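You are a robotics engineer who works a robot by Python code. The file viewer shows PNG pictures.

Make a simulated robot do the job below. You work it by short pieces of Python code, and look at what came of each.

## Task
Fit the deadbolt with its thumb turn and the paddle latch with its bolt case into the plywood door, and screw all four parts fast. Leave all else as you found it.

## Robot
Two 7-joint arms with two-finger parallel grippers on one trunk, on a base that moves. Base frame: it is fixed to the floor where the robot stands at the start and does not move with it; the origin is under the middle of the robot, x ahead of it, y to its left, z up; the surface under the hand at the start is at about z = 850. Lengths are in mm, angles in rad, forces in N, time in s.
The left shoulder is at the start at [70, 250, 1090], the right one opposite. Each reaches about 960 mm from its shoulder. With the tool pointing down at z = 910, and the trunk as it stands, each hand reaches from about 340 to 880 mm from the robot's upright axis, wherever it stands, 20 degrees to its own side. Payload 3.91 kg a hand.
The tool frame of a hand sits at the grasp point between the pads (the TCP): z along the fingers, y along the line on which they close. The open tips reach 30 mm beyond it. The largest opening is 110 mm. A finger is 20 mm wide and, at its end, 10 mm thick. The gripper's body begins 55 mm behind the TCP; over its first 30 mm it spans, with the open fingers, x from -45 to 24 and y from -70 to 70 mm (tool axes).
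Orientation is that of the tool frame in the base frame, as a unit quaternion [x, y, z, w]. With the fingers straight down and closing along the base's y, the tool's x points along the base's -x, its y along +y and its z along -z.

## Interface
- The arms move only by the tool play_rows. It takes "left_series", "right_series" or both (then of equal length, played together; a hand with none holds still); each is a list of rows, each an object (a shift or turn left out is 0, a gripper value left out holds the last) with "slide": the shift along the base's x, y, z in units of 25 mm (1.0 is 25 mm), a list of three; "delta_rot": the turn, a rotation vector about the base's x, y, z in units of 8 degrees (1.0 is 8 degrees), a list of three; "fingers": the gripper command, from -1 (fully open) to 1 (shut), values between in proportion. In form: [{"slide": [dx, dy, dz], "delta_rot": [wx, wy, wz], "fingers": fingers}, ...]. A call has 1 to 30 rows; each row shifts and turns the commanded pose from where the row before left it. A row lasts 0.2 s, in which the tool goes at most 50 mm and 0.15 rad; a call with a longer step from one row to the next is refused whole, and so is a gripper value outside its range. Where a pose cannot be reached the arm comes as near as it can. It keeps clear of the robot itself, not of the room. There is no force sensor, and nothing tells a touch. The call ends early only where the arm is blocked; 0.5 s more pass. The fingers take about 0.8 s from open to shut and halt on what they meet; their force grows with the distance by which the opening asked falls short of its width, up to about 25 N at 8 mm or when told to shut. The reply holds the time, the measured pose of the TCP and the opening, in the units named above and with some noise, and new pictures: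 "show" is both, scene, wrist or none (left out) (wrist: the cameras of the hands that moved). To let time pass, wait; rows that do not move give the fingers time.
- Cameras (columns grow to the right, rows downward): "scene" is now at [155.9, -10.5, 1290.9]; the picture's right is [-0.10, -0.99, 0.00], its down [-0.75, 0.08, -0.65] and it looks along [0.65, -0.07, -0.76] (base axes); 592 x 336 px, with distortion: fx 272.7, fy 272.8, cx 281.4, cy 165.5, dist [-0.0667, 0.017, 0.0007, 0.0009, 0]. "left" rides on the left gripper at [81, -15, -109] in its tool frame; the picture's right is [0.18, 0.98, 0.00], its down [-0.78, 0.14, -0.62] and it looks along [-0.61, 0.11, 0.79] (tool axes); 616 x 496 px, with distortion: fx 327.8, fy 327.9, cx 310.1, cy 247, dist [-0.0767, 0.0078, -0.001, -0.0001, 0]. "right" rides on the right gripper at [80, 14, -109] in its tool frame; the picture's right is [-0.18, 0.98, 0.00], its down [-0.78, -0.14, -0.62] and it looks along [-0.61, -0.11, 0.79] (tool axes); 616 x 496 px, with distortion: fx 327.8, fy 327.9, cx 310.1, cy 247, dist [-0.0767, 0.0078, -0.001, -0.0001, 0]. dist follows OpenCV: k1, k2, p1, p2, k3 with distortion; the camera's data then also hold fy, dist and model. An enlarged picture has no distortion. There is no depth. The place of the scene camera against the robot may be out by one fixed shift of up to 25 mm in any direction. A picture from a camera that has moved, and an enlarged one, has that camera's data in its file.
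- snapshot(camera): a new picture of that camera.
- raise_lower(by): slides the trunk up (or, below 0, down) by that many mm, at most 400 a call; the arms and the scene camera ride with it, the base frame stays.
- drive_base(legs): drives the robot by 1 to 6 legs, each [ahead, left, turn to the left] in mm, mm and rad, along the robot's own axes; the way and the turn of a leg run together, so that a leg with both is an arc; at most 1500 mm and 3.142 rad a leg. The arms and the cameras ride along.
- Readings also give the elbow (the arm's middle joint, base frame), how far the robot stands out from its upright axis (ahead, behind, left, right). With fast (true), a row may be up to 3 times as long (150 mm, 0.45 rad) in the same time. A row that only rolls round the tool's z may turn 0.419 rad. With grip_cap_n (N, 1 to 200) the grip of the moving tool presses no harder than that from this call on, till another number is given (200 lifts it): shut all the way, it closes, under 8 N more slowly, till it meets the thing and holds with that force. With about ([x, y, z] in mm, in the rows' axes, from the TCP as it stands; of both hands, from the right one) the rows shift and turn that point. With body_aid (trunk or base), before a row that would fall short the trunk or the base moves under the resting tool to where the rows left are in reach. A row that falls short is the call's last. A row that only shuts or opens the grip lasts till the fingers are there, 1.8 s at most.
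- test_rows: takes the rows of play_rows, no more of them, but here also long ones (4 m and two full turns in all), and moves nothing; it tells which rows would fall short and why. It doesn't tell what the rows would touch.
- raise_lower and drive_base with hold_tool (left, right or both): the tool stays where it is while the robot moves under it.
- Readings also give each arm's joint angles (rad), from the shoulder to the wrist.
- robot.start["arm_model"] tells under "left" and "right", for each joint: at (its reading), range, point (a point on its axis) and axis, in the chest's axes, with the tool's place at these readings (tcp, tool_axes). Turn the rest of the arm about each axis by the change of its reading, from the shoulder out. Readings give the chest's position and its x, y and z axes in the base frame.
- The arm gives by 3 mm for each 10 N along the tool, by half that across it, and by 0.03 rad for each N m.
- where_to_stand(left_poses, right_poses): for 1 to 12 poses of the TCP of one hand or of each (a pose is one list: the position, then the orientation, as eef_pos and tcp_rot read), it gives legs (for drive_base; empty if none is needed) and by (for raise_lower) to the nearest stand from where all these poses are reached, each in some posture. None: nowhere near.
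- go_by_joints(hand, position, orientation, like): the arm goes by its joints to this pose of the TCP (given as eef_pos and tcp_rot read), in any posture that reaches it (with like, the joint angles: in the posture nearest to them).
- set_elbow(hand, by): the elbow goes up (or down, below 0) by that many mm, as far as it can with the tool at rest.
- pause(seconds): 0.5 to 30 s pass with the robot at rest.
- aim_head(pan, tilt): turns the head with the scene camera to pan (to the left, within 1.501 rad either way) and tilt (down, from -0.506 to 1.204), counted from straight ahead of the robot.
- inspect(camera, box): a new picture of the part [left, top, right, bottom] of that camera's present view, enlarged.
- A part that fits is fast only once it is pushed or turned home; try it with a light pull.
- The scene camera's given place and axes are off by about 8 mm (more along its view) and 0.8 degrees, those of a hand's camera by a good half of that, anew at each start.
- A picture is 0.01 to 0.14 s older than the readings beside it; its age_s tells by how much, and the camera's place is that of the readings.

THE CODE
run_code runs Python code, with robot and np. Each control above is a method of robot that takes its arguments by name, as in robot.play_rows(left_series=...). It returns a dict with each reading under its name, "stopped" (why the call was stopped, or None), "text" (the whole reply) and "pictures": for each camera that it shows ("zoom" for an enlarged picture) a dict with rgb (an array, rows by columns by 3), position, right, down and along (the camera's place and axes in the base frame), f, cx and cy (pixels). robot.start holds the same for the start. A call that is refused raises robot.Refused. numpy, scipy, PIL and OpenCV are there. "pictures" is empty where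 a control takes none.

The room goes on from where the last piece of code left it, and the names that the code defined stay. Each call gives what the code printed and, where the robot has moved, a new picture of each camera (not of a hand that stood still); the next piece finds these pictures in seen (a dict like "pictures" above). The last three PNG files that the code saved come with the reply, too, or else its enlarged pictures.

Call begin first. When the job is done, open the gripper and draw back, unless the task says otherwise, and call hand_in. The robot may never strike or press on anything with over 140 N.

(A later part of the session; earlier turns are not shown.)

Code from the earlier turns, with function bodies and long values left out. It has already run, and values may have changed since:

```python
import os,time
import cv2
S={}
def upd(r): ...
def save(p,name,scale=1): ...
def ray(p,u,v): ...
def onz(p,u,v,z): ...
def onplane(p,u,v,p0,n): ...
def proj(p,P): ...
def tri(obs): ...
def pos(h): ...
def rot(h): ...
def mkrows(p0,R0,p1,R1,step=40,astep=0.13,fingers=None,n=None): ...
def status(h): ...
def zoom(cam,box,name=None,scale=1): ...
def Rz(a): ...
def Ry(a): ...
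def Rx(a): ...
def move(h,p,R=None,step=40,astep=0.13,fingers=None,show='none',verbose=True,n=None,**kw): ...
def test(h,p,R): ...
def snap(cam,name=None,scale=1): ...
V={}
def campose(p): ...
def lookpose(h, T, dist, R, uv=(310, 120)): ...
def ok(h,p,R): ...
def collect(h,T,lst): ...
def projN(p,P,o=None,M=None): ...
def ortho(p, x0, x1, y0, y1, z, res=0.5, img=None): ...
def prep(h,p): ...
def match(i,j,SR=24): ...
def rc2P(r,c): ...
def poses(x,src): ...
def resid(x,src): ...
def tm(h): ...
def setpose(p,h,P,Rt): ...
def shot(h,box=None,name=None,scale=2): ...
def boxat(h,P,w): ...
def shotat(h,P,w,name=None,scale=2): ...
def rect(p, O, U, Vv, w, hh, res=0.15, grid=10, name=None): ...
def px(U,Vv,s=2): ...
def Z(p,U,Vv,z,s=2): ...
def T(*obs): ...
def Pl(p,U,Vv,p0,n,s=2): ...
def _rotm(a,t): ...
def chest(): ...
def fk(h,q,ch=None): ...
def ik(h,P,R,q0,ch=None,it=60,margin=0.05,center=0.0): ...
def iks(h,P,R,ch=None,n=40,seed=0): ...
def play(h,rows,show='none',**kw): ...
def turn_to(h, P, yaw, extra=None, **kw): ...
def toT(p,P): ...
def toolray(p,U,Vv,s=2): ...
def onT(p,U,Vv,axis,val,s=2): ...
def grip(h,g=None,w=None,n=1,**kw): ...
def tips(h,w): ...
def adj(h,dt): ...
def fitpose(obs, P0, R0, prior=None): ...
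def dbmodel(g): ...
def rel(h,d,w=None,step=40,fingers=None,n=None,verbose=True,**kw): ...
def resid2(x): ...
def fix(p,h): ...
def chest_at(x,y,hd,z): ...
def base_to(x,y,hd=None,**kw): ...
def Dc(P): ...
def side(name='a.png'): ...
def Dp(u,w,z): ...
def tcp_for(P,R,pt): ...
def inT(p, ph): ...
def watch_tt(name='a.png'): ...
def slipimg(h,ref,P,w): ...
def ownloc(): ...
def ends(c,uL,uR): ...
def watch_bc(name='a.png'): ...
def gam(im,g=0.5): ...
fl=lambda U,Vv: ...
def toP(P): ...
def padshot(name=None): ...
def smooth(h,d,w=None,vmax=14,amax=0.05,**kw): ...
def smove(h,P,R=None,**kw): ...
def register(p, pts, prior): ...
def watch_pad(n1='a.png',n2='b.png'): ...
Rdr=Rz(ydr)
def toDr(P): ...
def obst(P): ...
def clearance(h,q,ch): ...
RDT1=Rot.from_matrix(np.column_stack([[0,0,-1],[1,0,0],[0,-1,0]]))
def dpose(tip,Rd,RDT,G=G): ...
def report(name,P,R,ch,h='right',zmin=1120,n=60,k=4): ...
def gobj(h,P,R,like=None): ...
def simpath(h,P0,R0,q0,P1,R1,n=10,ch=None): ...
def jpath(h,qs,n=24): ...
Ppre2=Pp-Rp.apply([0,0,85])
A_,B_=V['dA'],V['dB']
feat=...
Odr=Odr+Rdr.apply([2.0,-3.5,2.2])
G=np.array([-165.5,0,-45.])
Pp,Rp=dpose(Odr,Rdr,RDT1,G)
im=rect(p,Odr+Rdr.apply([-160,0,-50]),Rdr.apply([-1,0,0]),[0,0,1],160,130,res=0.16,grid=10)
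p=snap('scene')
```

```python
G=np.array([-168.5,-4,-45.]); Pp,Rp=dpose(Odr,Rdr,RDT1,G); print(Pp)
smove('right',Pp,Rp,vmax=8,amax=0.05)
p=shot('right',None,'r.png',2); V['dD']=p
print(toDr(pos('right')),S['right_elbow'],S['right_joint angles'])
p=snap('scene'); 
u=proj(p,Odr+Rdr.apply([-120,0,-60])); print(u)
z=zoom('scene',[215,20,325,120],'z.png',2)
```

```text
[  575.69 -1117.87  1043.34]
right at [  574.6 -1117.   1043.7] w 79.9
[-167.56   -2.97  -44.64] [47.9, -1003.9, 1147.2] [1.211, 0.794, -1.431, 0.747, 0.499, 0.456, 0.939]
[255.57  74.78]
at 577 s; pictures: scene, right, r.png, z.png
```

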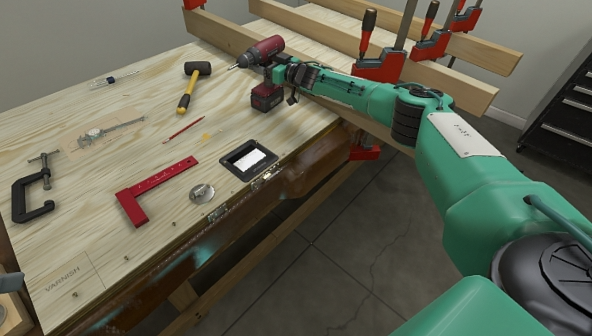

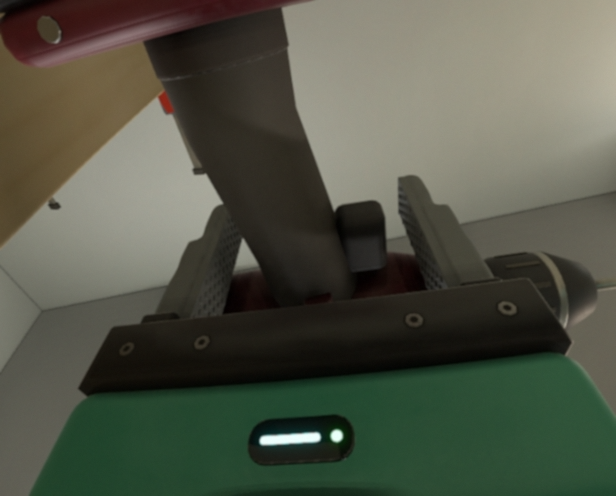

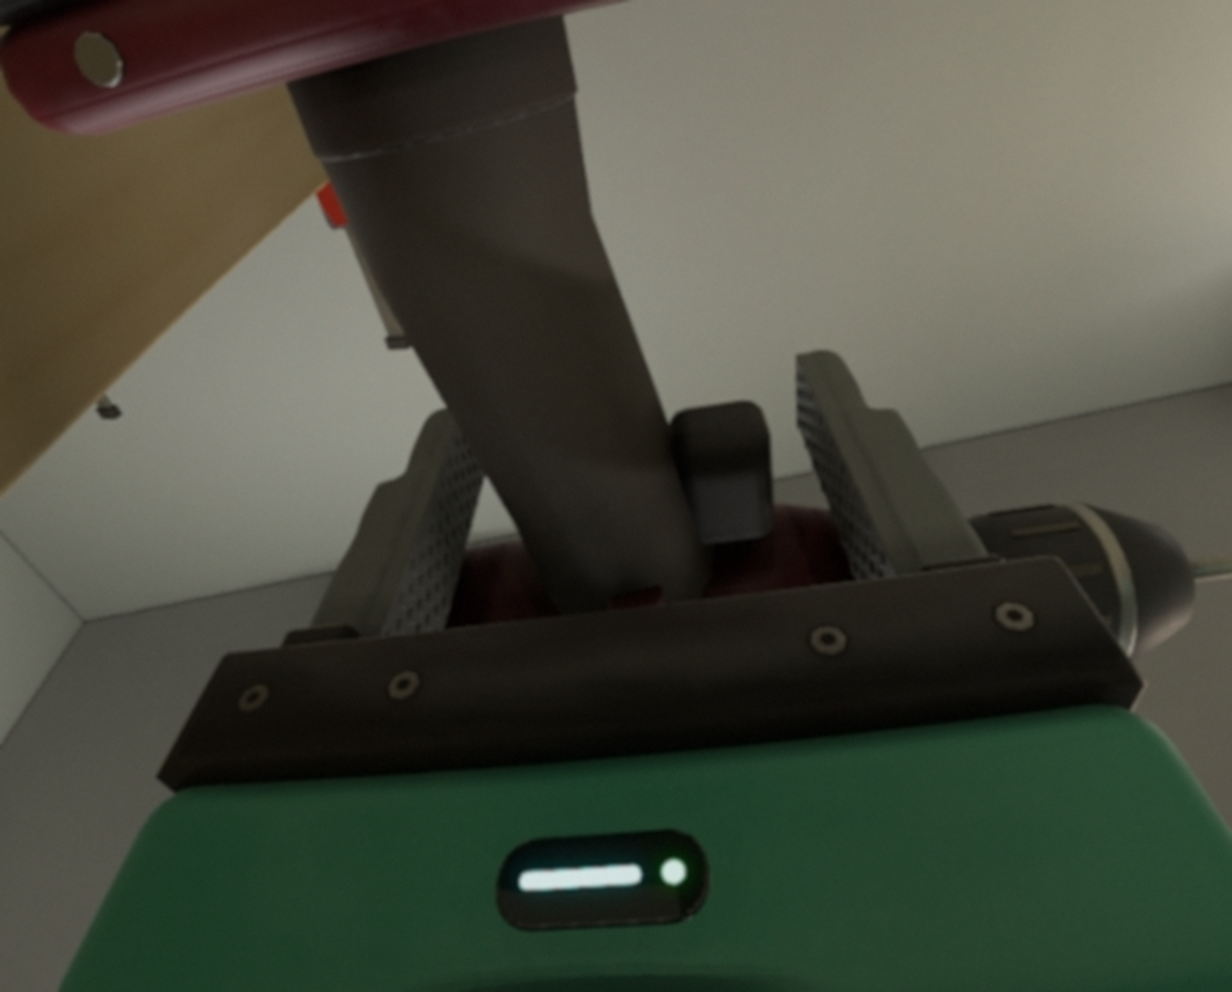

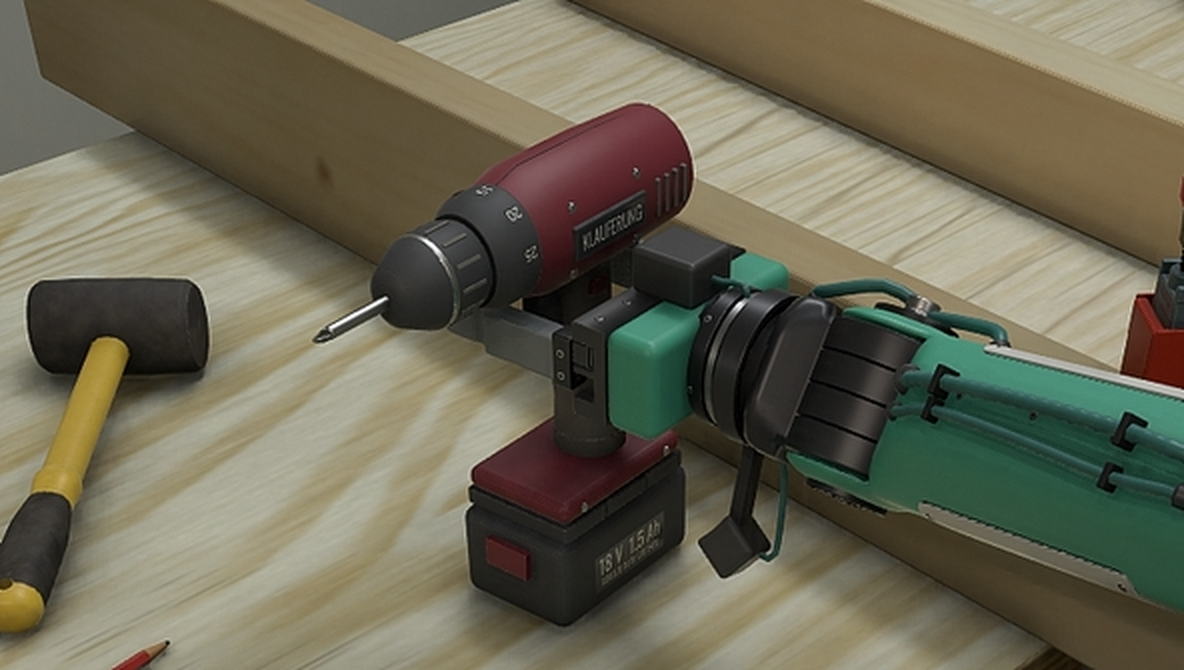

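```python
def strip(n=4,box=(470,230,616,348),h='right',name='a.png',dt=0):
    ims=[];ts=[]
    for i in range(n):
        r=robot.inspect(camera=h,box=list(box)); q=r['pictures']['zoom']; ims.append(cv2.resize(gam(q['rgb'],0.6),(400,322))); ts.append((r.get('t'),q.get('age_s')))
        if dt: time.sleep(dt)
    print(ts); return ims
import time
rel('right',Rdr.apply([-1.0,0,0]))
grip('right',w=60,n=2)
allims=[]
allims.append(np.hstack(strip(3)))
grip('right',g=1,n=8,grip_cap_n=3); print(pos('right'))
allims.append(np.hstack(strip(3)))
grip('right',g=1,n=4,grip_cap_n=6); print(pos('right'))
allims.append(np.hstack(strip(3)))
save(np.vstack(allims),'a.png')
p=shot('right',None,'r.png',2)
```

```text
right at [  576.  -1117.9  1044.5] w 79.9
right width 59.8
[(None, 0.101), (None, 0.101), (None, 0.101)]
right width 52.3
[  576.5 -1118.   1043.5]
[(None, 0.095), (None, 0.095), (None, 0.095)]
right width 52.2
[  576.5 -1118.   1043.5]
[(None, 0.093), (None, 0.093), (None, 0.093)]
at 581 s; pictures: scene, right, a.png, r.png
```

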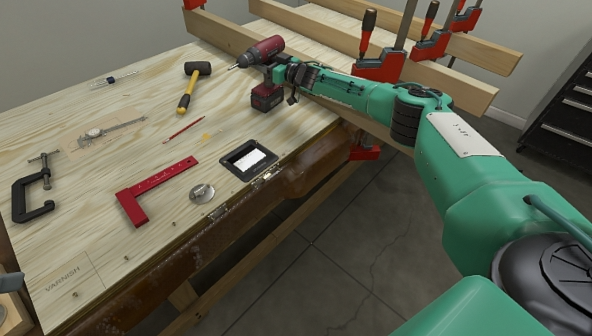

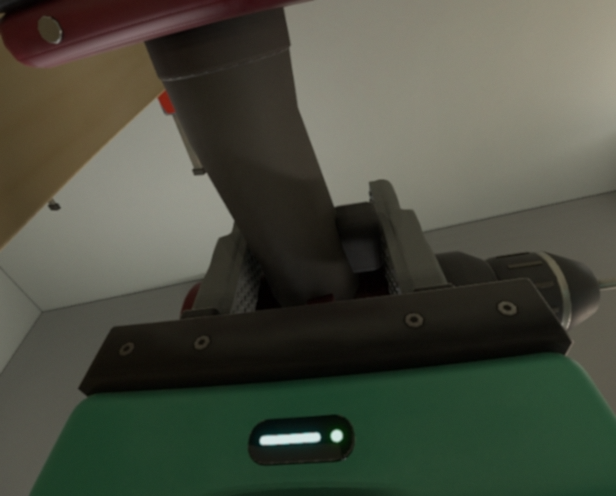

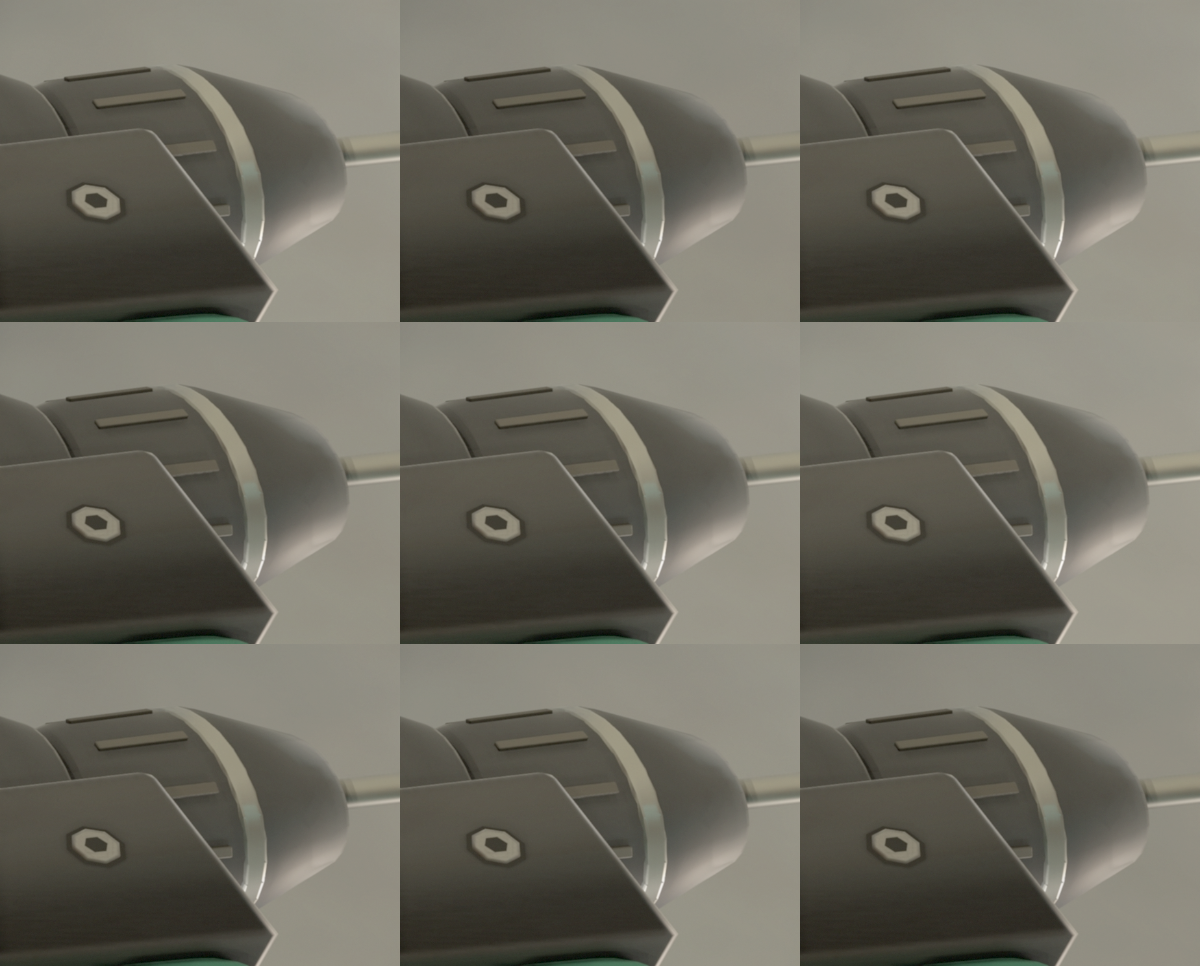

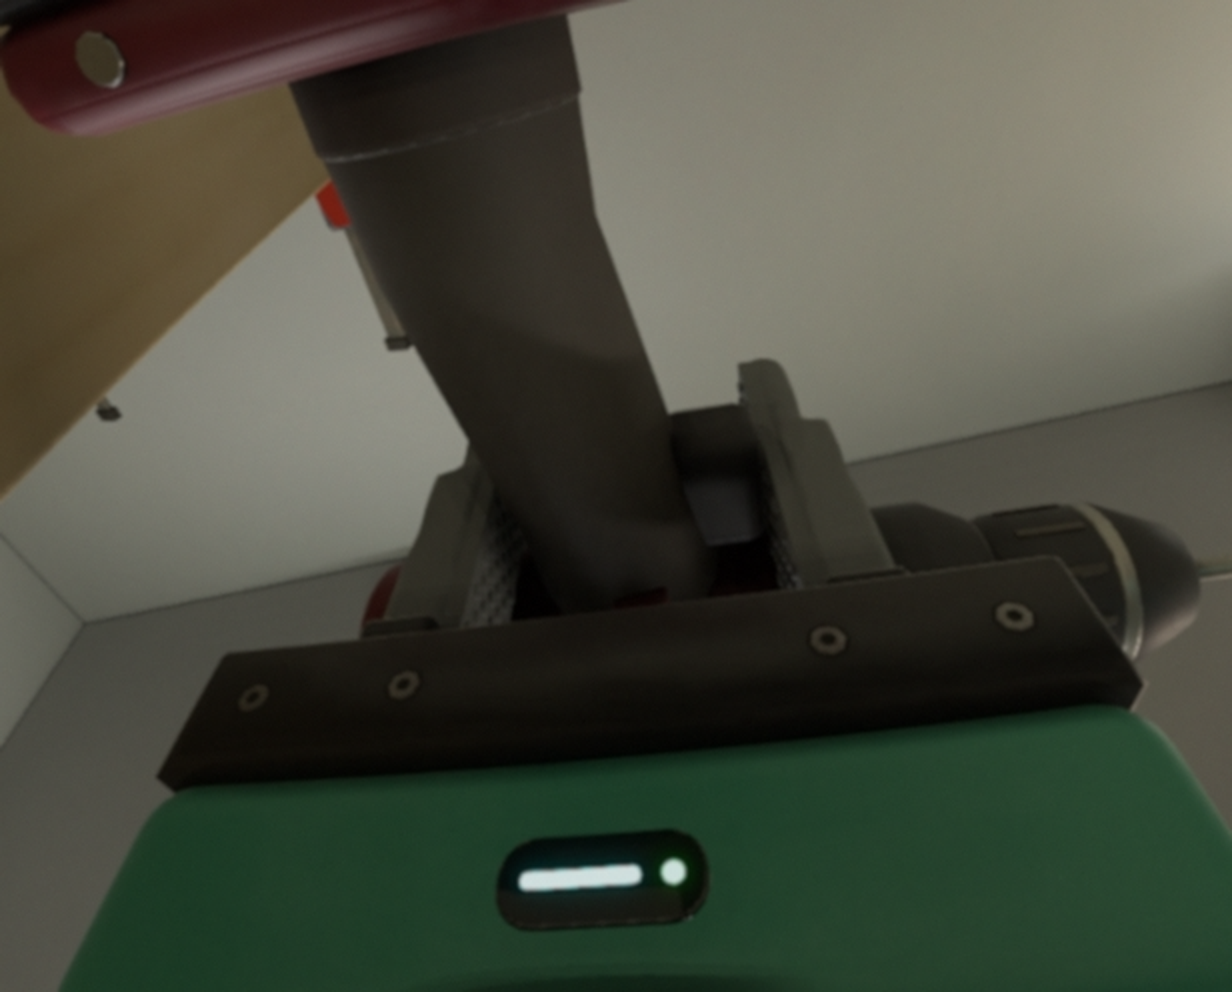

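```python
allims=[]
for c in (9,12,15):
    grip('right',g=1,n=3,grip_cap_n=c); print(c,pos('right'))
    allims.append(np.hstack(strip(3)))
save(np.vstack(allims),'a.png')
p=shot('right',None,'r.png',2)
```

```text
right width 49.1
9 [  575.2 -1119.8  1042.8]
[(None, 0.087), (None, 0.11), (None, 0.1)]
right width 45.6
12 [  575.7 -1119.4  1044. ]
[(None, 0.101), (None, 0.1), (None, 0.09)]
right width 45.4
15 [  575.6 -1119.3  1044. ]
[(None, 0.112), (None, 0.111), (None, 0.088)]
at 586 s; pictures: scene, right, a.png, r.png
```

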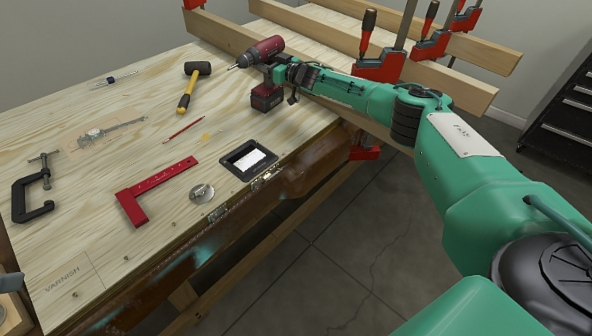

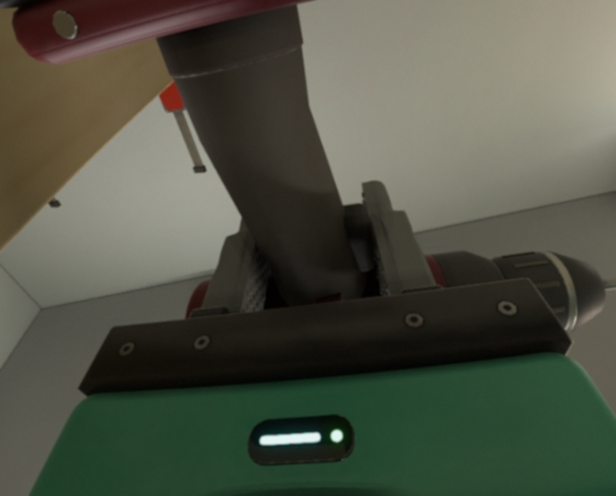

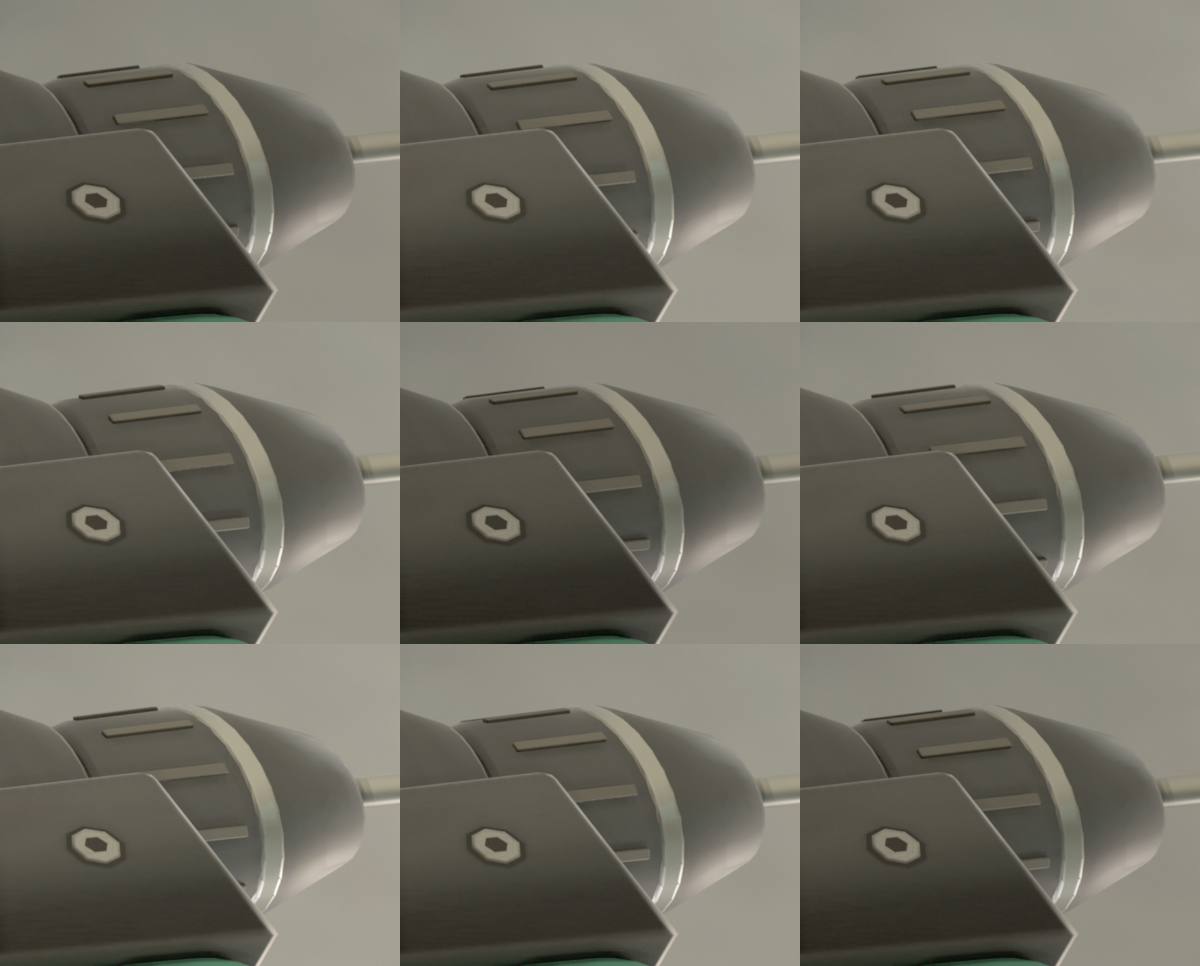

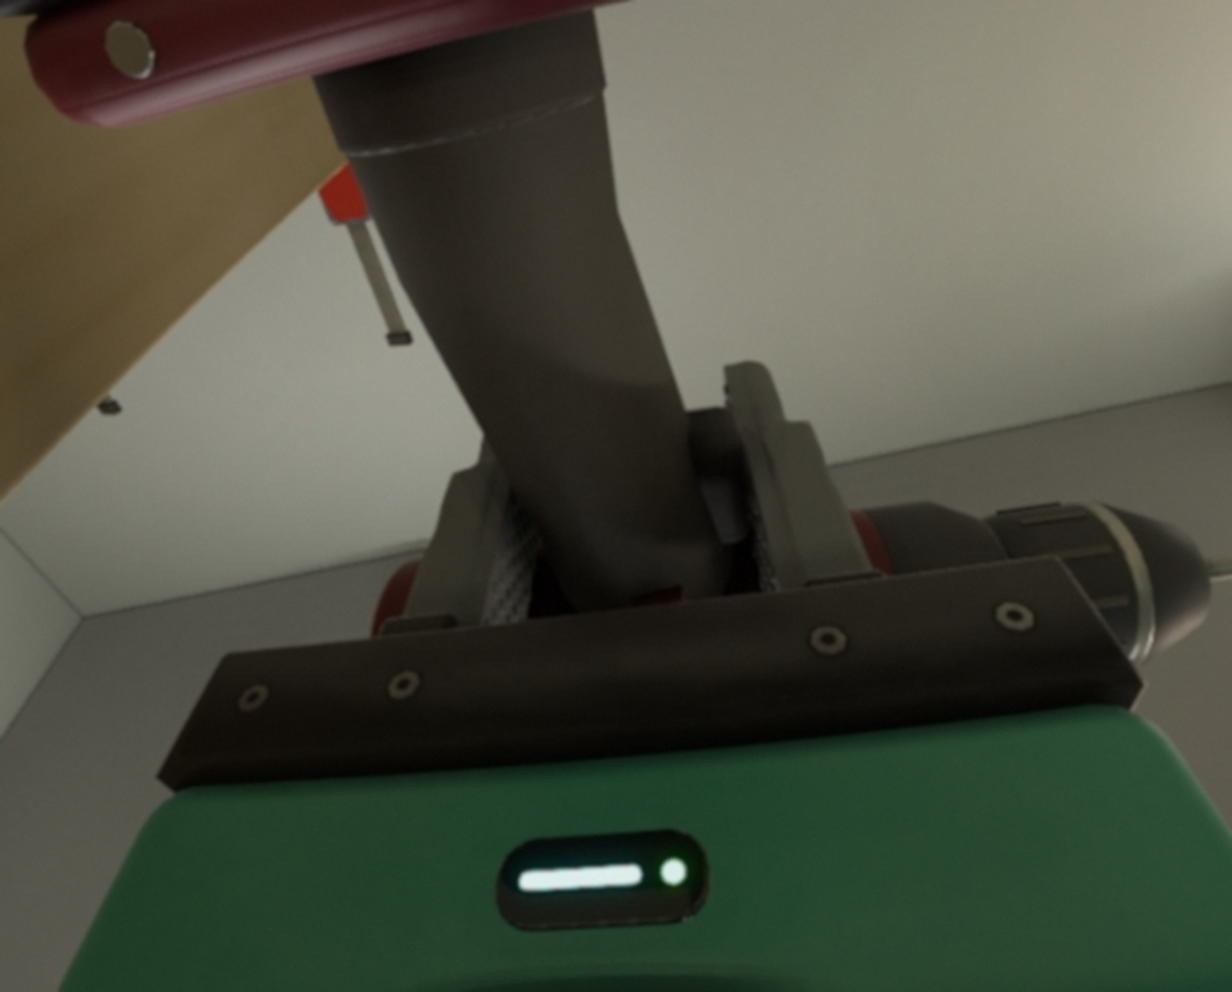

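```python
grip('right',g=1,n=5,grip_cap_n=5)
r=robot.snapshot(camera='right'); print(r.keys()); print(r['text'][:300])
def chuckline(q):
    g=q['rgb'].astype(float).mean(2); return g
allims=[np.hstack(strip(3))]
for c in (7,7.5):
    grip('right',g=1,n=4,grip_cap_n=c)
    allims.append(np.hstack(strip(3)))
save(np.vstack(allims),'a.png')
grip('right',g=1,n=4,grip_cap_n=5)
```

```text
right width 48.2
dict_keys(['stopped', 'text', 'taken', 'pictures'])
taken
[(None, 0.1), (None, 0.11), (None, 0.086)]
right width 48.2
[(None, 0.083), (None, 0.083), (None, 0.093)]
right width 48.2
[(None, 0.081), (None, 0.104), (None, 0.1)]
right width 48.2
at 594 s; pictures: scene, right, a.png
```

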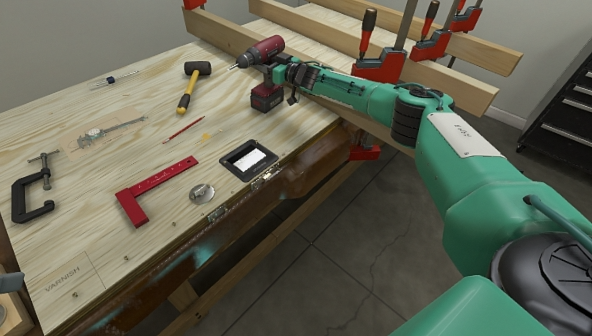

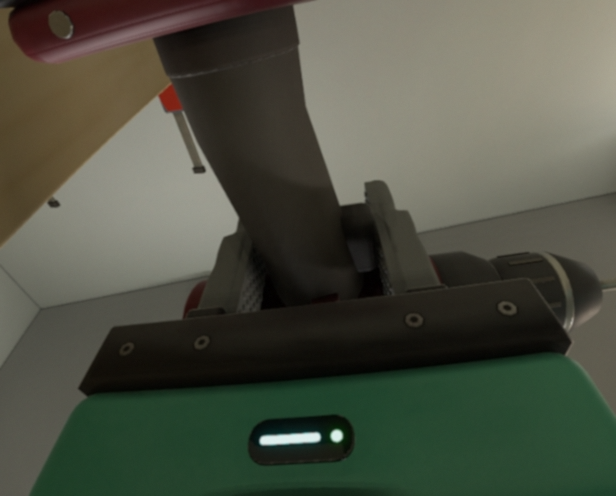

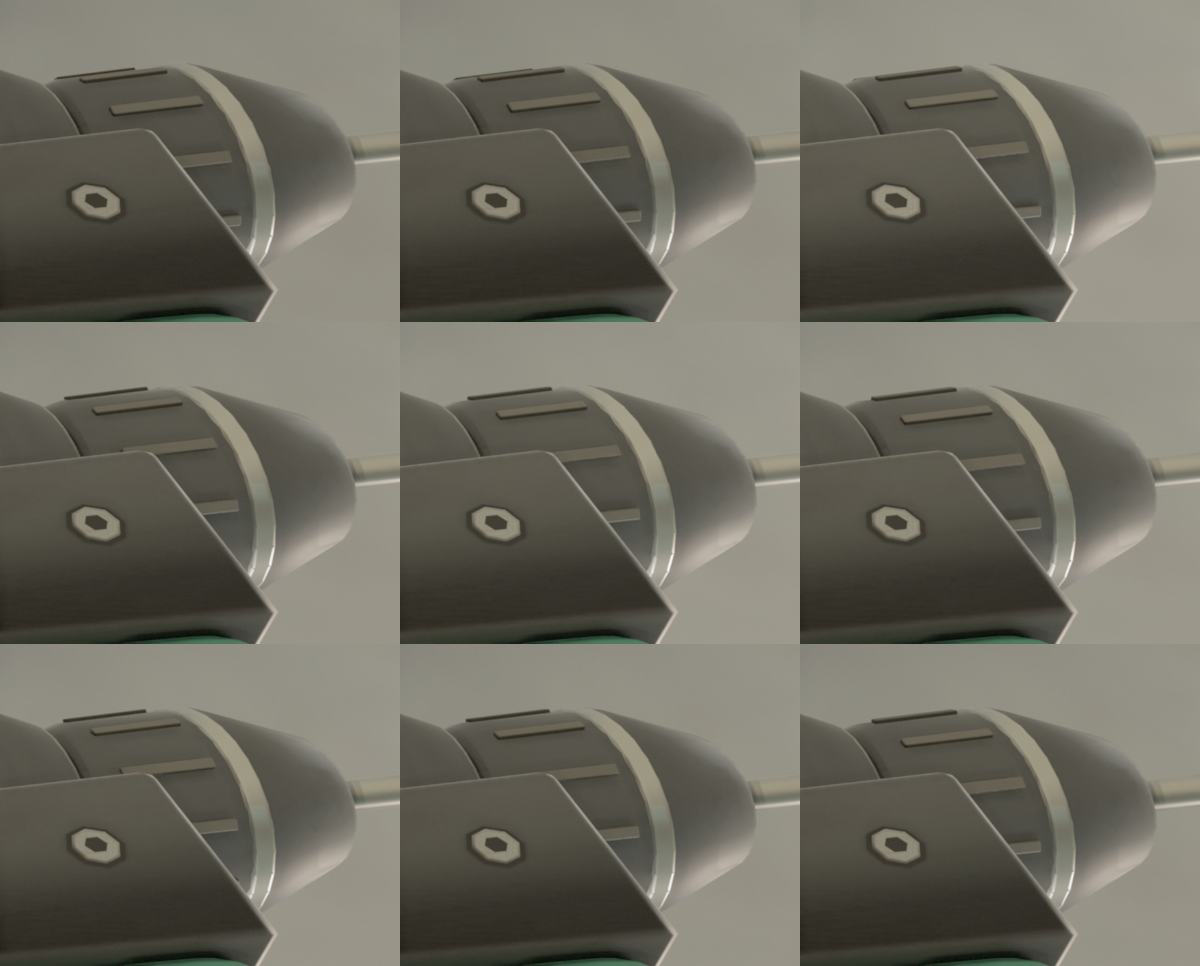

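```python
grip('right',w=56,n=3,grip_cap_n=200)
grip('right',g=1,n=6,grip_cap_n=5)
allims=[]
for c in (7,7.5,8,8.3):
    grip('right',g=1,n=3,grip_cap_n=c)
    allims.append(np.hstack(strip(3)))
grip('right',w=56,n=3,grip_cap_n=200)
save(np.vstack(allims),'a.png')
```

```text
right width 56.4
right width 50.2
right width 49.2
[(None, 0.094), (None, 0.104), (None, 0.09)]
right width 49.2
[(None, 0.092), (None, 0.105), (None, 0.105)]
right width 47.5
[(None, 0.089), (None, 0.112), (None, 0.089)]
right width 48.1
[(None, 0.11), (None, 0.1), (None, 0.1)]
right width 56.2
at 605 s; pictures: scene, right, a.png
```

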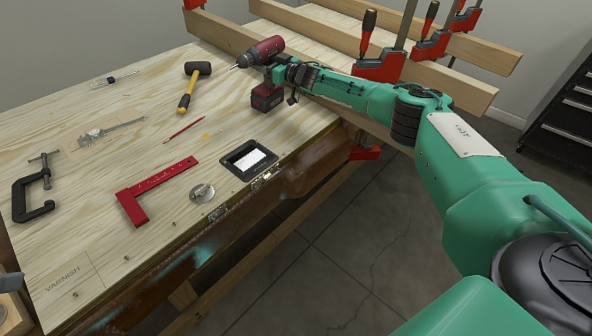

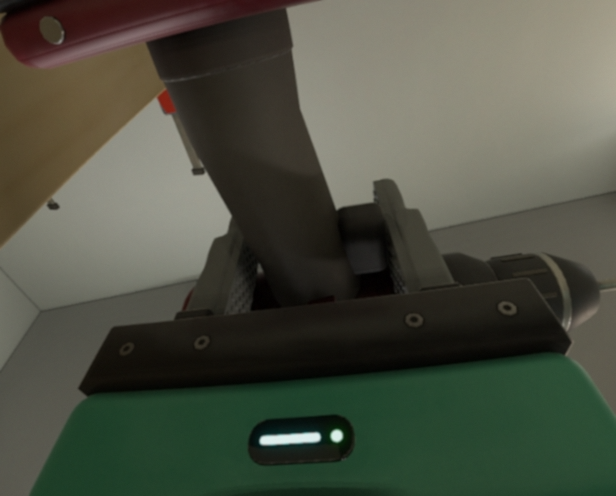

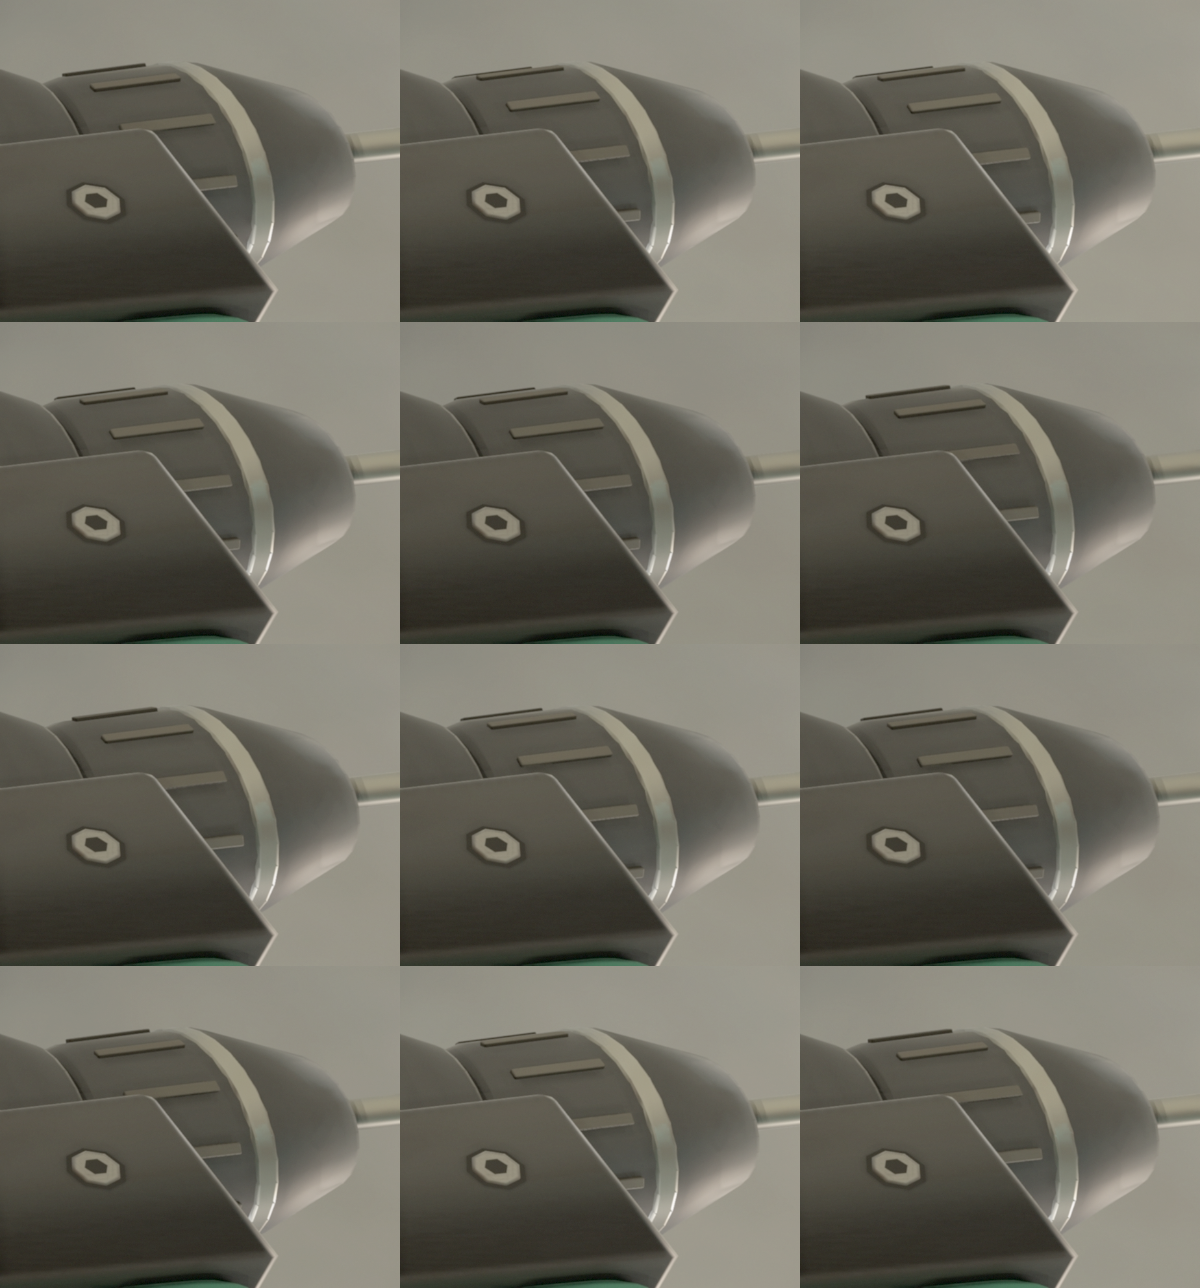

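```python
r=robot.snapshot(camera='right'); print(r['taken'], {k:v for k,v in r['pictures']['right'].items() if k not in('rgb',)})
r=robot.play_rows(right_series=[{}],show='both'); print(r['text']); print({k:v for k,v in r.items() if k not in('text','pictures')}); print({c:(q['age_s']) for c,q in r['pictures'].items()})
t0=time.time()
for i in range(4):
    r=robot.snapshot(camera='right'); print(time.time()-t0, r['pictures']['right']['age_s'])
r=robot.play_rows(right_series=[{}]); print(r['t'])
```

```text
{'position': array([  465.1, -1110.1,   962.9]), 'right': array([-0.07,  0.98,  0.18]), 'down': array([-0.6 , -0.19,  0.78]), 'along': array([ 0.8 , -0.05,  0.6 ]), 'f': 327.8, 'cx': 310.1, 'cy': 247.0, 'fy': 327.9, 'dist': array([-0.08,  0.01, -0.  , -0.  ,  0.  ]), 'model': 'radial', 'age_s': 0.08}
t: 604.8
left_eef_pos: [329.8, -347.3, 1150.5]
left_tcp_rot: [0.444, 0.858, -0.119, 0.23]
left_width: 110.0
left_joint angles: [1.241, 1.009, -0.949, 2.402, 1.389, -1.499, 0.611]
left_elbow: [263.7, 76.4, 1185.7]
right_eef_pos: [576.5, -1117.4, 1043.9]
right_tcp_rot: [-0.025, 0.708, 0.027, 0.705]
right_width: 56.2
right_joint angles: [1.21, 0.792, -1.431, 0.742, 0.494, 0.461, 0.942]
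right_elbow: [47.4, -1001.7, 1143.5]
right joints allow a turn about the tool's z of: [2.269, -4.538]
trunk travel left (down, up): [-682.0, 258.0]
robot x, y, heading: [-158.5, -409.5, -0.247]
stands out: [927.0, 290.0, 658.0, 625.0]
chest position: [-153.7, -412.3, 1247.5]
chest axes: [[0.9686, -0.2485, -0.0038], [0.2485, 0.9686, 0.0002], [0.0037, -0.0011, 1.0]]
head pan, tilt: [-0.602, 0.798]
{'stopped': None, 't': 604.8, 'left_eef_pos': [329.8, -347.3, 1150.5], 'left_tcp_rot': [0.444, 0.858, -0.119, 0.23], 'left_width': 110.0, 'left_joint angles': [1.241, 1.009, -0.949, 2.402, 1.389, -1.499, 0.611], 'left_elbow': [263.7, 76.4, 1185.7], 'right_eef_pos': [576.5, -1117.4, 1043.9], 'right_tcp_rot': [-0.025, 0.708, 0.027, 0.705], 'right_width': 56.2, 'right_joint angles': [1.21, 0.792, -1.431, 0.742, 0.494, 0.461, 0.942], 'right_elbow': [47.4, -1001.7, 1143.5], "right joints allow a turn about the tool's z of": [2.269, -4.538], 'trunk travel left (down, up)': [-682.0, 258.0], 'robot x, y, heading': [-158.5, -409.5, -0.247], 'stands out': [927.0, 290.0, 658.0, 625.0], 'chest position': [-153.7, -412.3, 1247.5], 'chest axes': [[0.9686, -0.2485, -0.0038], [0.2485, 0.9686, 0.0002], [0.0037, -0.0011, 1.0]], 'head pan, tilt': [-0.602, 0.798]}
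{'scene': 0.083, 'right': 0.103}
0.7445604801177979 0.103
1.5425074100494385 0.103
2.3116726875305176 0.103
3.11720871925354 0.103
605.1
at 605 s; pictures: scene, right
```

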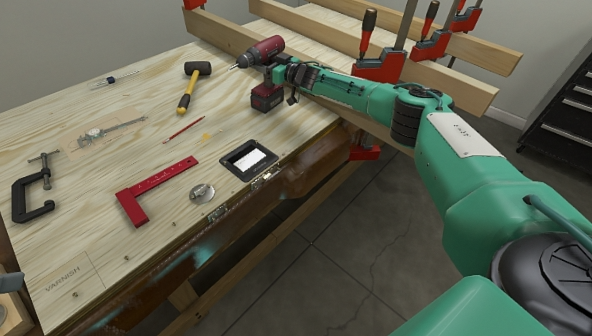

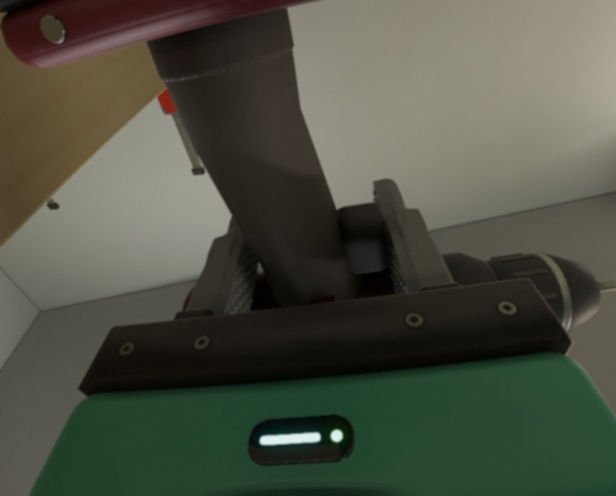

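```python
def ribs(n=6,box=(490,240,580,312)):
    ims=[]
    for i in range(n):
        q=robot.inspect(camera='right',box=list(box))['pictures']['zoom']; im=cv2.resize(gam(q['rgb'],0.6),(360,288)); ims.append(im[20:200,40:200])
    return np.hstack(ims)
allims=[]
for w in (50.5,50,49.5,49):
    grip('right',w=w,n=5)
    allims.append(ribs(7)); 
    r=upd(robot.play_rows(right_series=[{}])); print(w,S['right_width'],S['t'])
grip('right',w=56,n=2)
save(np.vstack(allims),'a.png')
```

```text
right width 51.1
50.5 51.1 607.6
right width 51.1
50 51.1 609.7
right width 50.1
49.5 50.1 612.1
right width 50.1
49 50.1 614.4
right width 56.3
at 615 s; pictures: scene, right, a.png
```

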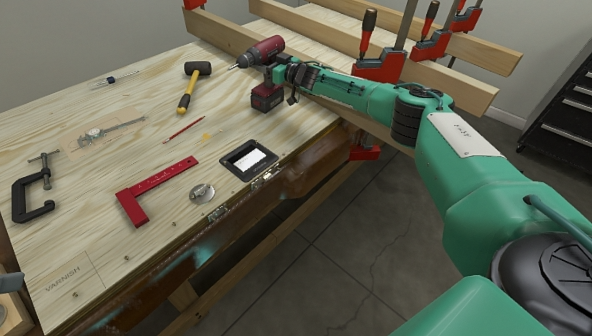

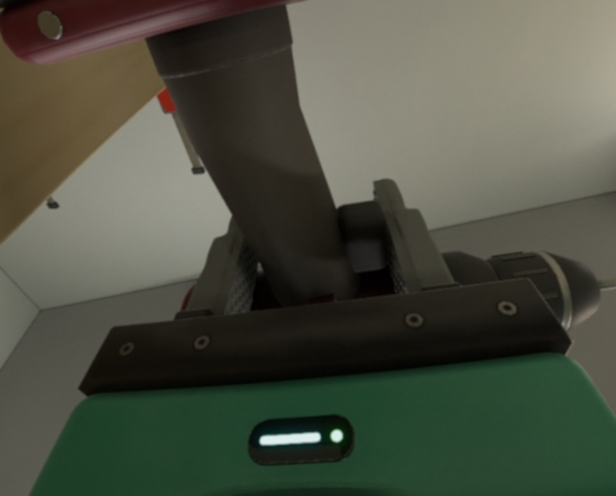

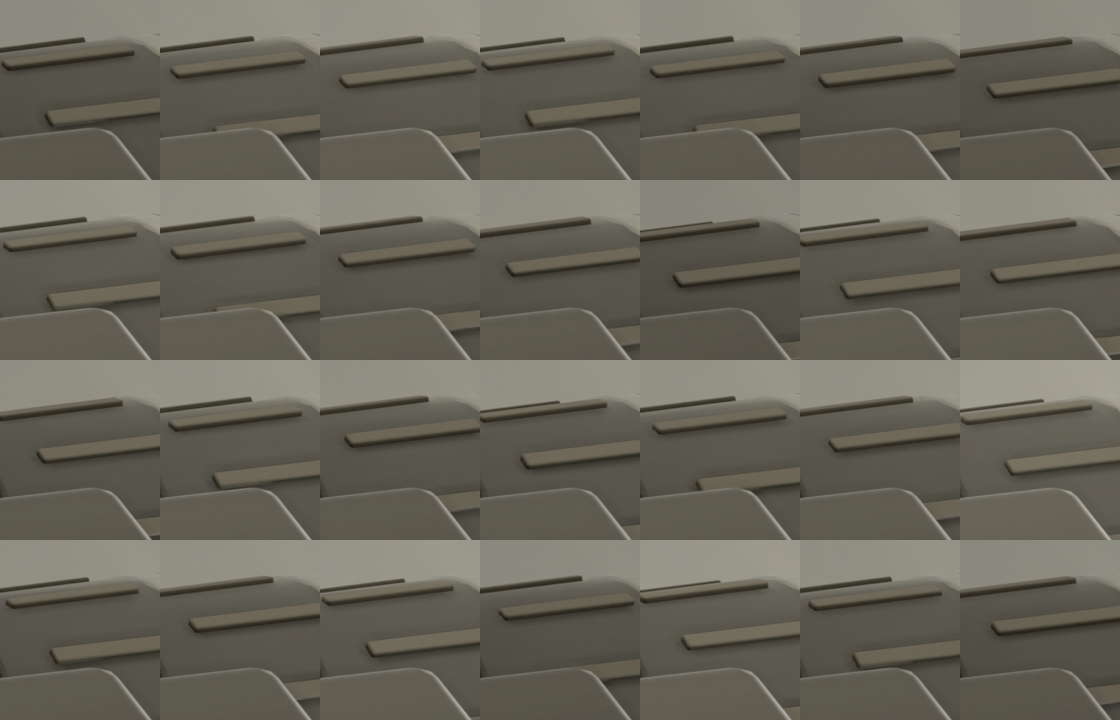

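```python
allims=[]
for w in (51.6,51.3,51.0,50.8):
    grip('right',w=w,n=5)
    allims.append(ribs(7)); 
    r=upd(robot.play_rows(right_series=[{}])); print(w,S['right_width'],S['t'])
    grip('right',w=56,n=2)
save(np.vstack(allims),'a.png')
```

```text
right width 52.0
51.6 52.0 616.7
right width 56.7
right width 52.3
51.3 52.3 619.0
right width 56.8
right width 51.6
51.0 51.6 621.3
right width 56.2
right width 51.9
50.8 51.9 624.1
right width 56.2
at 625 s; pictures: scene, right, a.png
```

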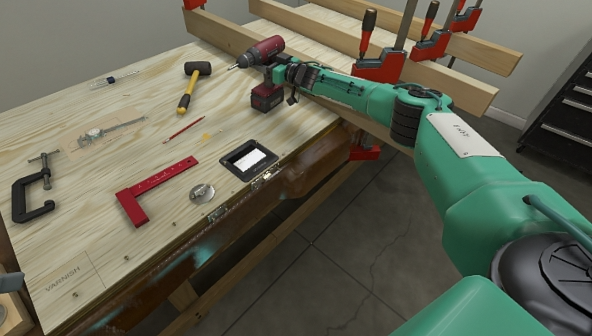

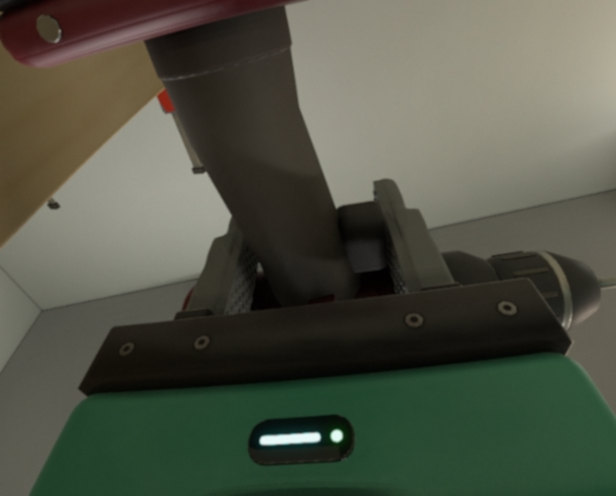

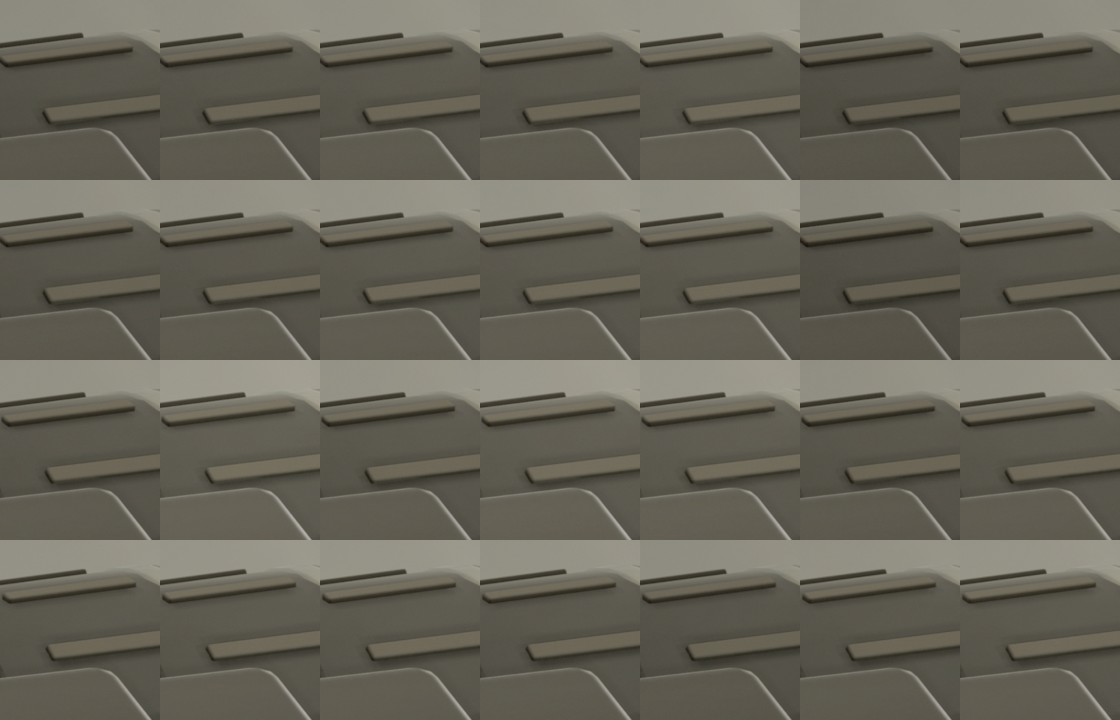

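```python
def phase(q):
    q=fix(q,'right'); th=np.radians(np.arange(-180,180,0.5))
    prof=0
    for x in (-84,-81,-78):
        P=Odr+Rdr.apply(np.column_stack([np.full_like(th,x),20.3*np.cos(th),20.3*np.sin(th)]))
        uv=projN(q,P).astype(np.float32); g=q['rgb'].astype(np.float32).mean(2)
        prof=prof+cv2.remap(g,uv[None,:,0],uv[None,:,1],cv2.INTER_LINEAR)[0]
    return np.degrees(th),prof/3
q=robot.inspect(camera='right',box=[490,240,580,312])['pictures']['zoom']
qq=fix(q,'right'); im=gam(q['rgb'],0.6).copy()
for x in (-84,-81,-78):
  for a in range(-120,60,10):
    u=proj(qq,Odr+Rdr.apply([x,20.3*np.cos(np.radians(a)),20.3*np.sin(np.radians(a))])); cv2.circle(im,(int(u[0]),int(u[1])),2,(255,0,0),-1)
    if x==-78: cv2.putText(im,str(a),(int(u[0])+4,int(u[1])),0,0.35,(0,255,255),1)
save(im,'a.png',2)
runs={}
for w in (50.6,50.3,49.9):
    grip('right',w=w,n=5)
    L=[robot.inspect(camera='right',box=[490,240,580,312])['pictures']['zoom'] for i in range(14)]
    r=upd(robot.play_rows(right_series=[{}])); print(w,S['right_width'],S['t'],[q['age_s'] for q in L]); runs[w]=(S['right_width'],L)
    grip('right',w=56,n=2)
```

```text
right width 51.4
50.6 51.4 626.6 [0.085, 0.085, 0.085, 0.085, 0.085, 0.085, 0.085, 0.085, 0.085, 0.085, 0.085, 0.085, 0.085, 0.085]
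right width 56.9
right width 50.9
50.3 50.9 630.3 [0.082, 0.095, 0.085, 0.088, 0.111, 0.091, 0.081, 0.08, 0.094, 0.083, 0.107, 0.086, 0.109, 0.099]
right width 56.5
right width 51.2
49.9 51.2 634.0 [0.083, 0.106, 0.096, 0.086, 0.099, 0.089, 0.102, 0.092, 0.095, 0.084, 0.098, 0.111, 0.111, 0.1]
right width 56.6
at 635 s; pictures: scene, right, a.png
```

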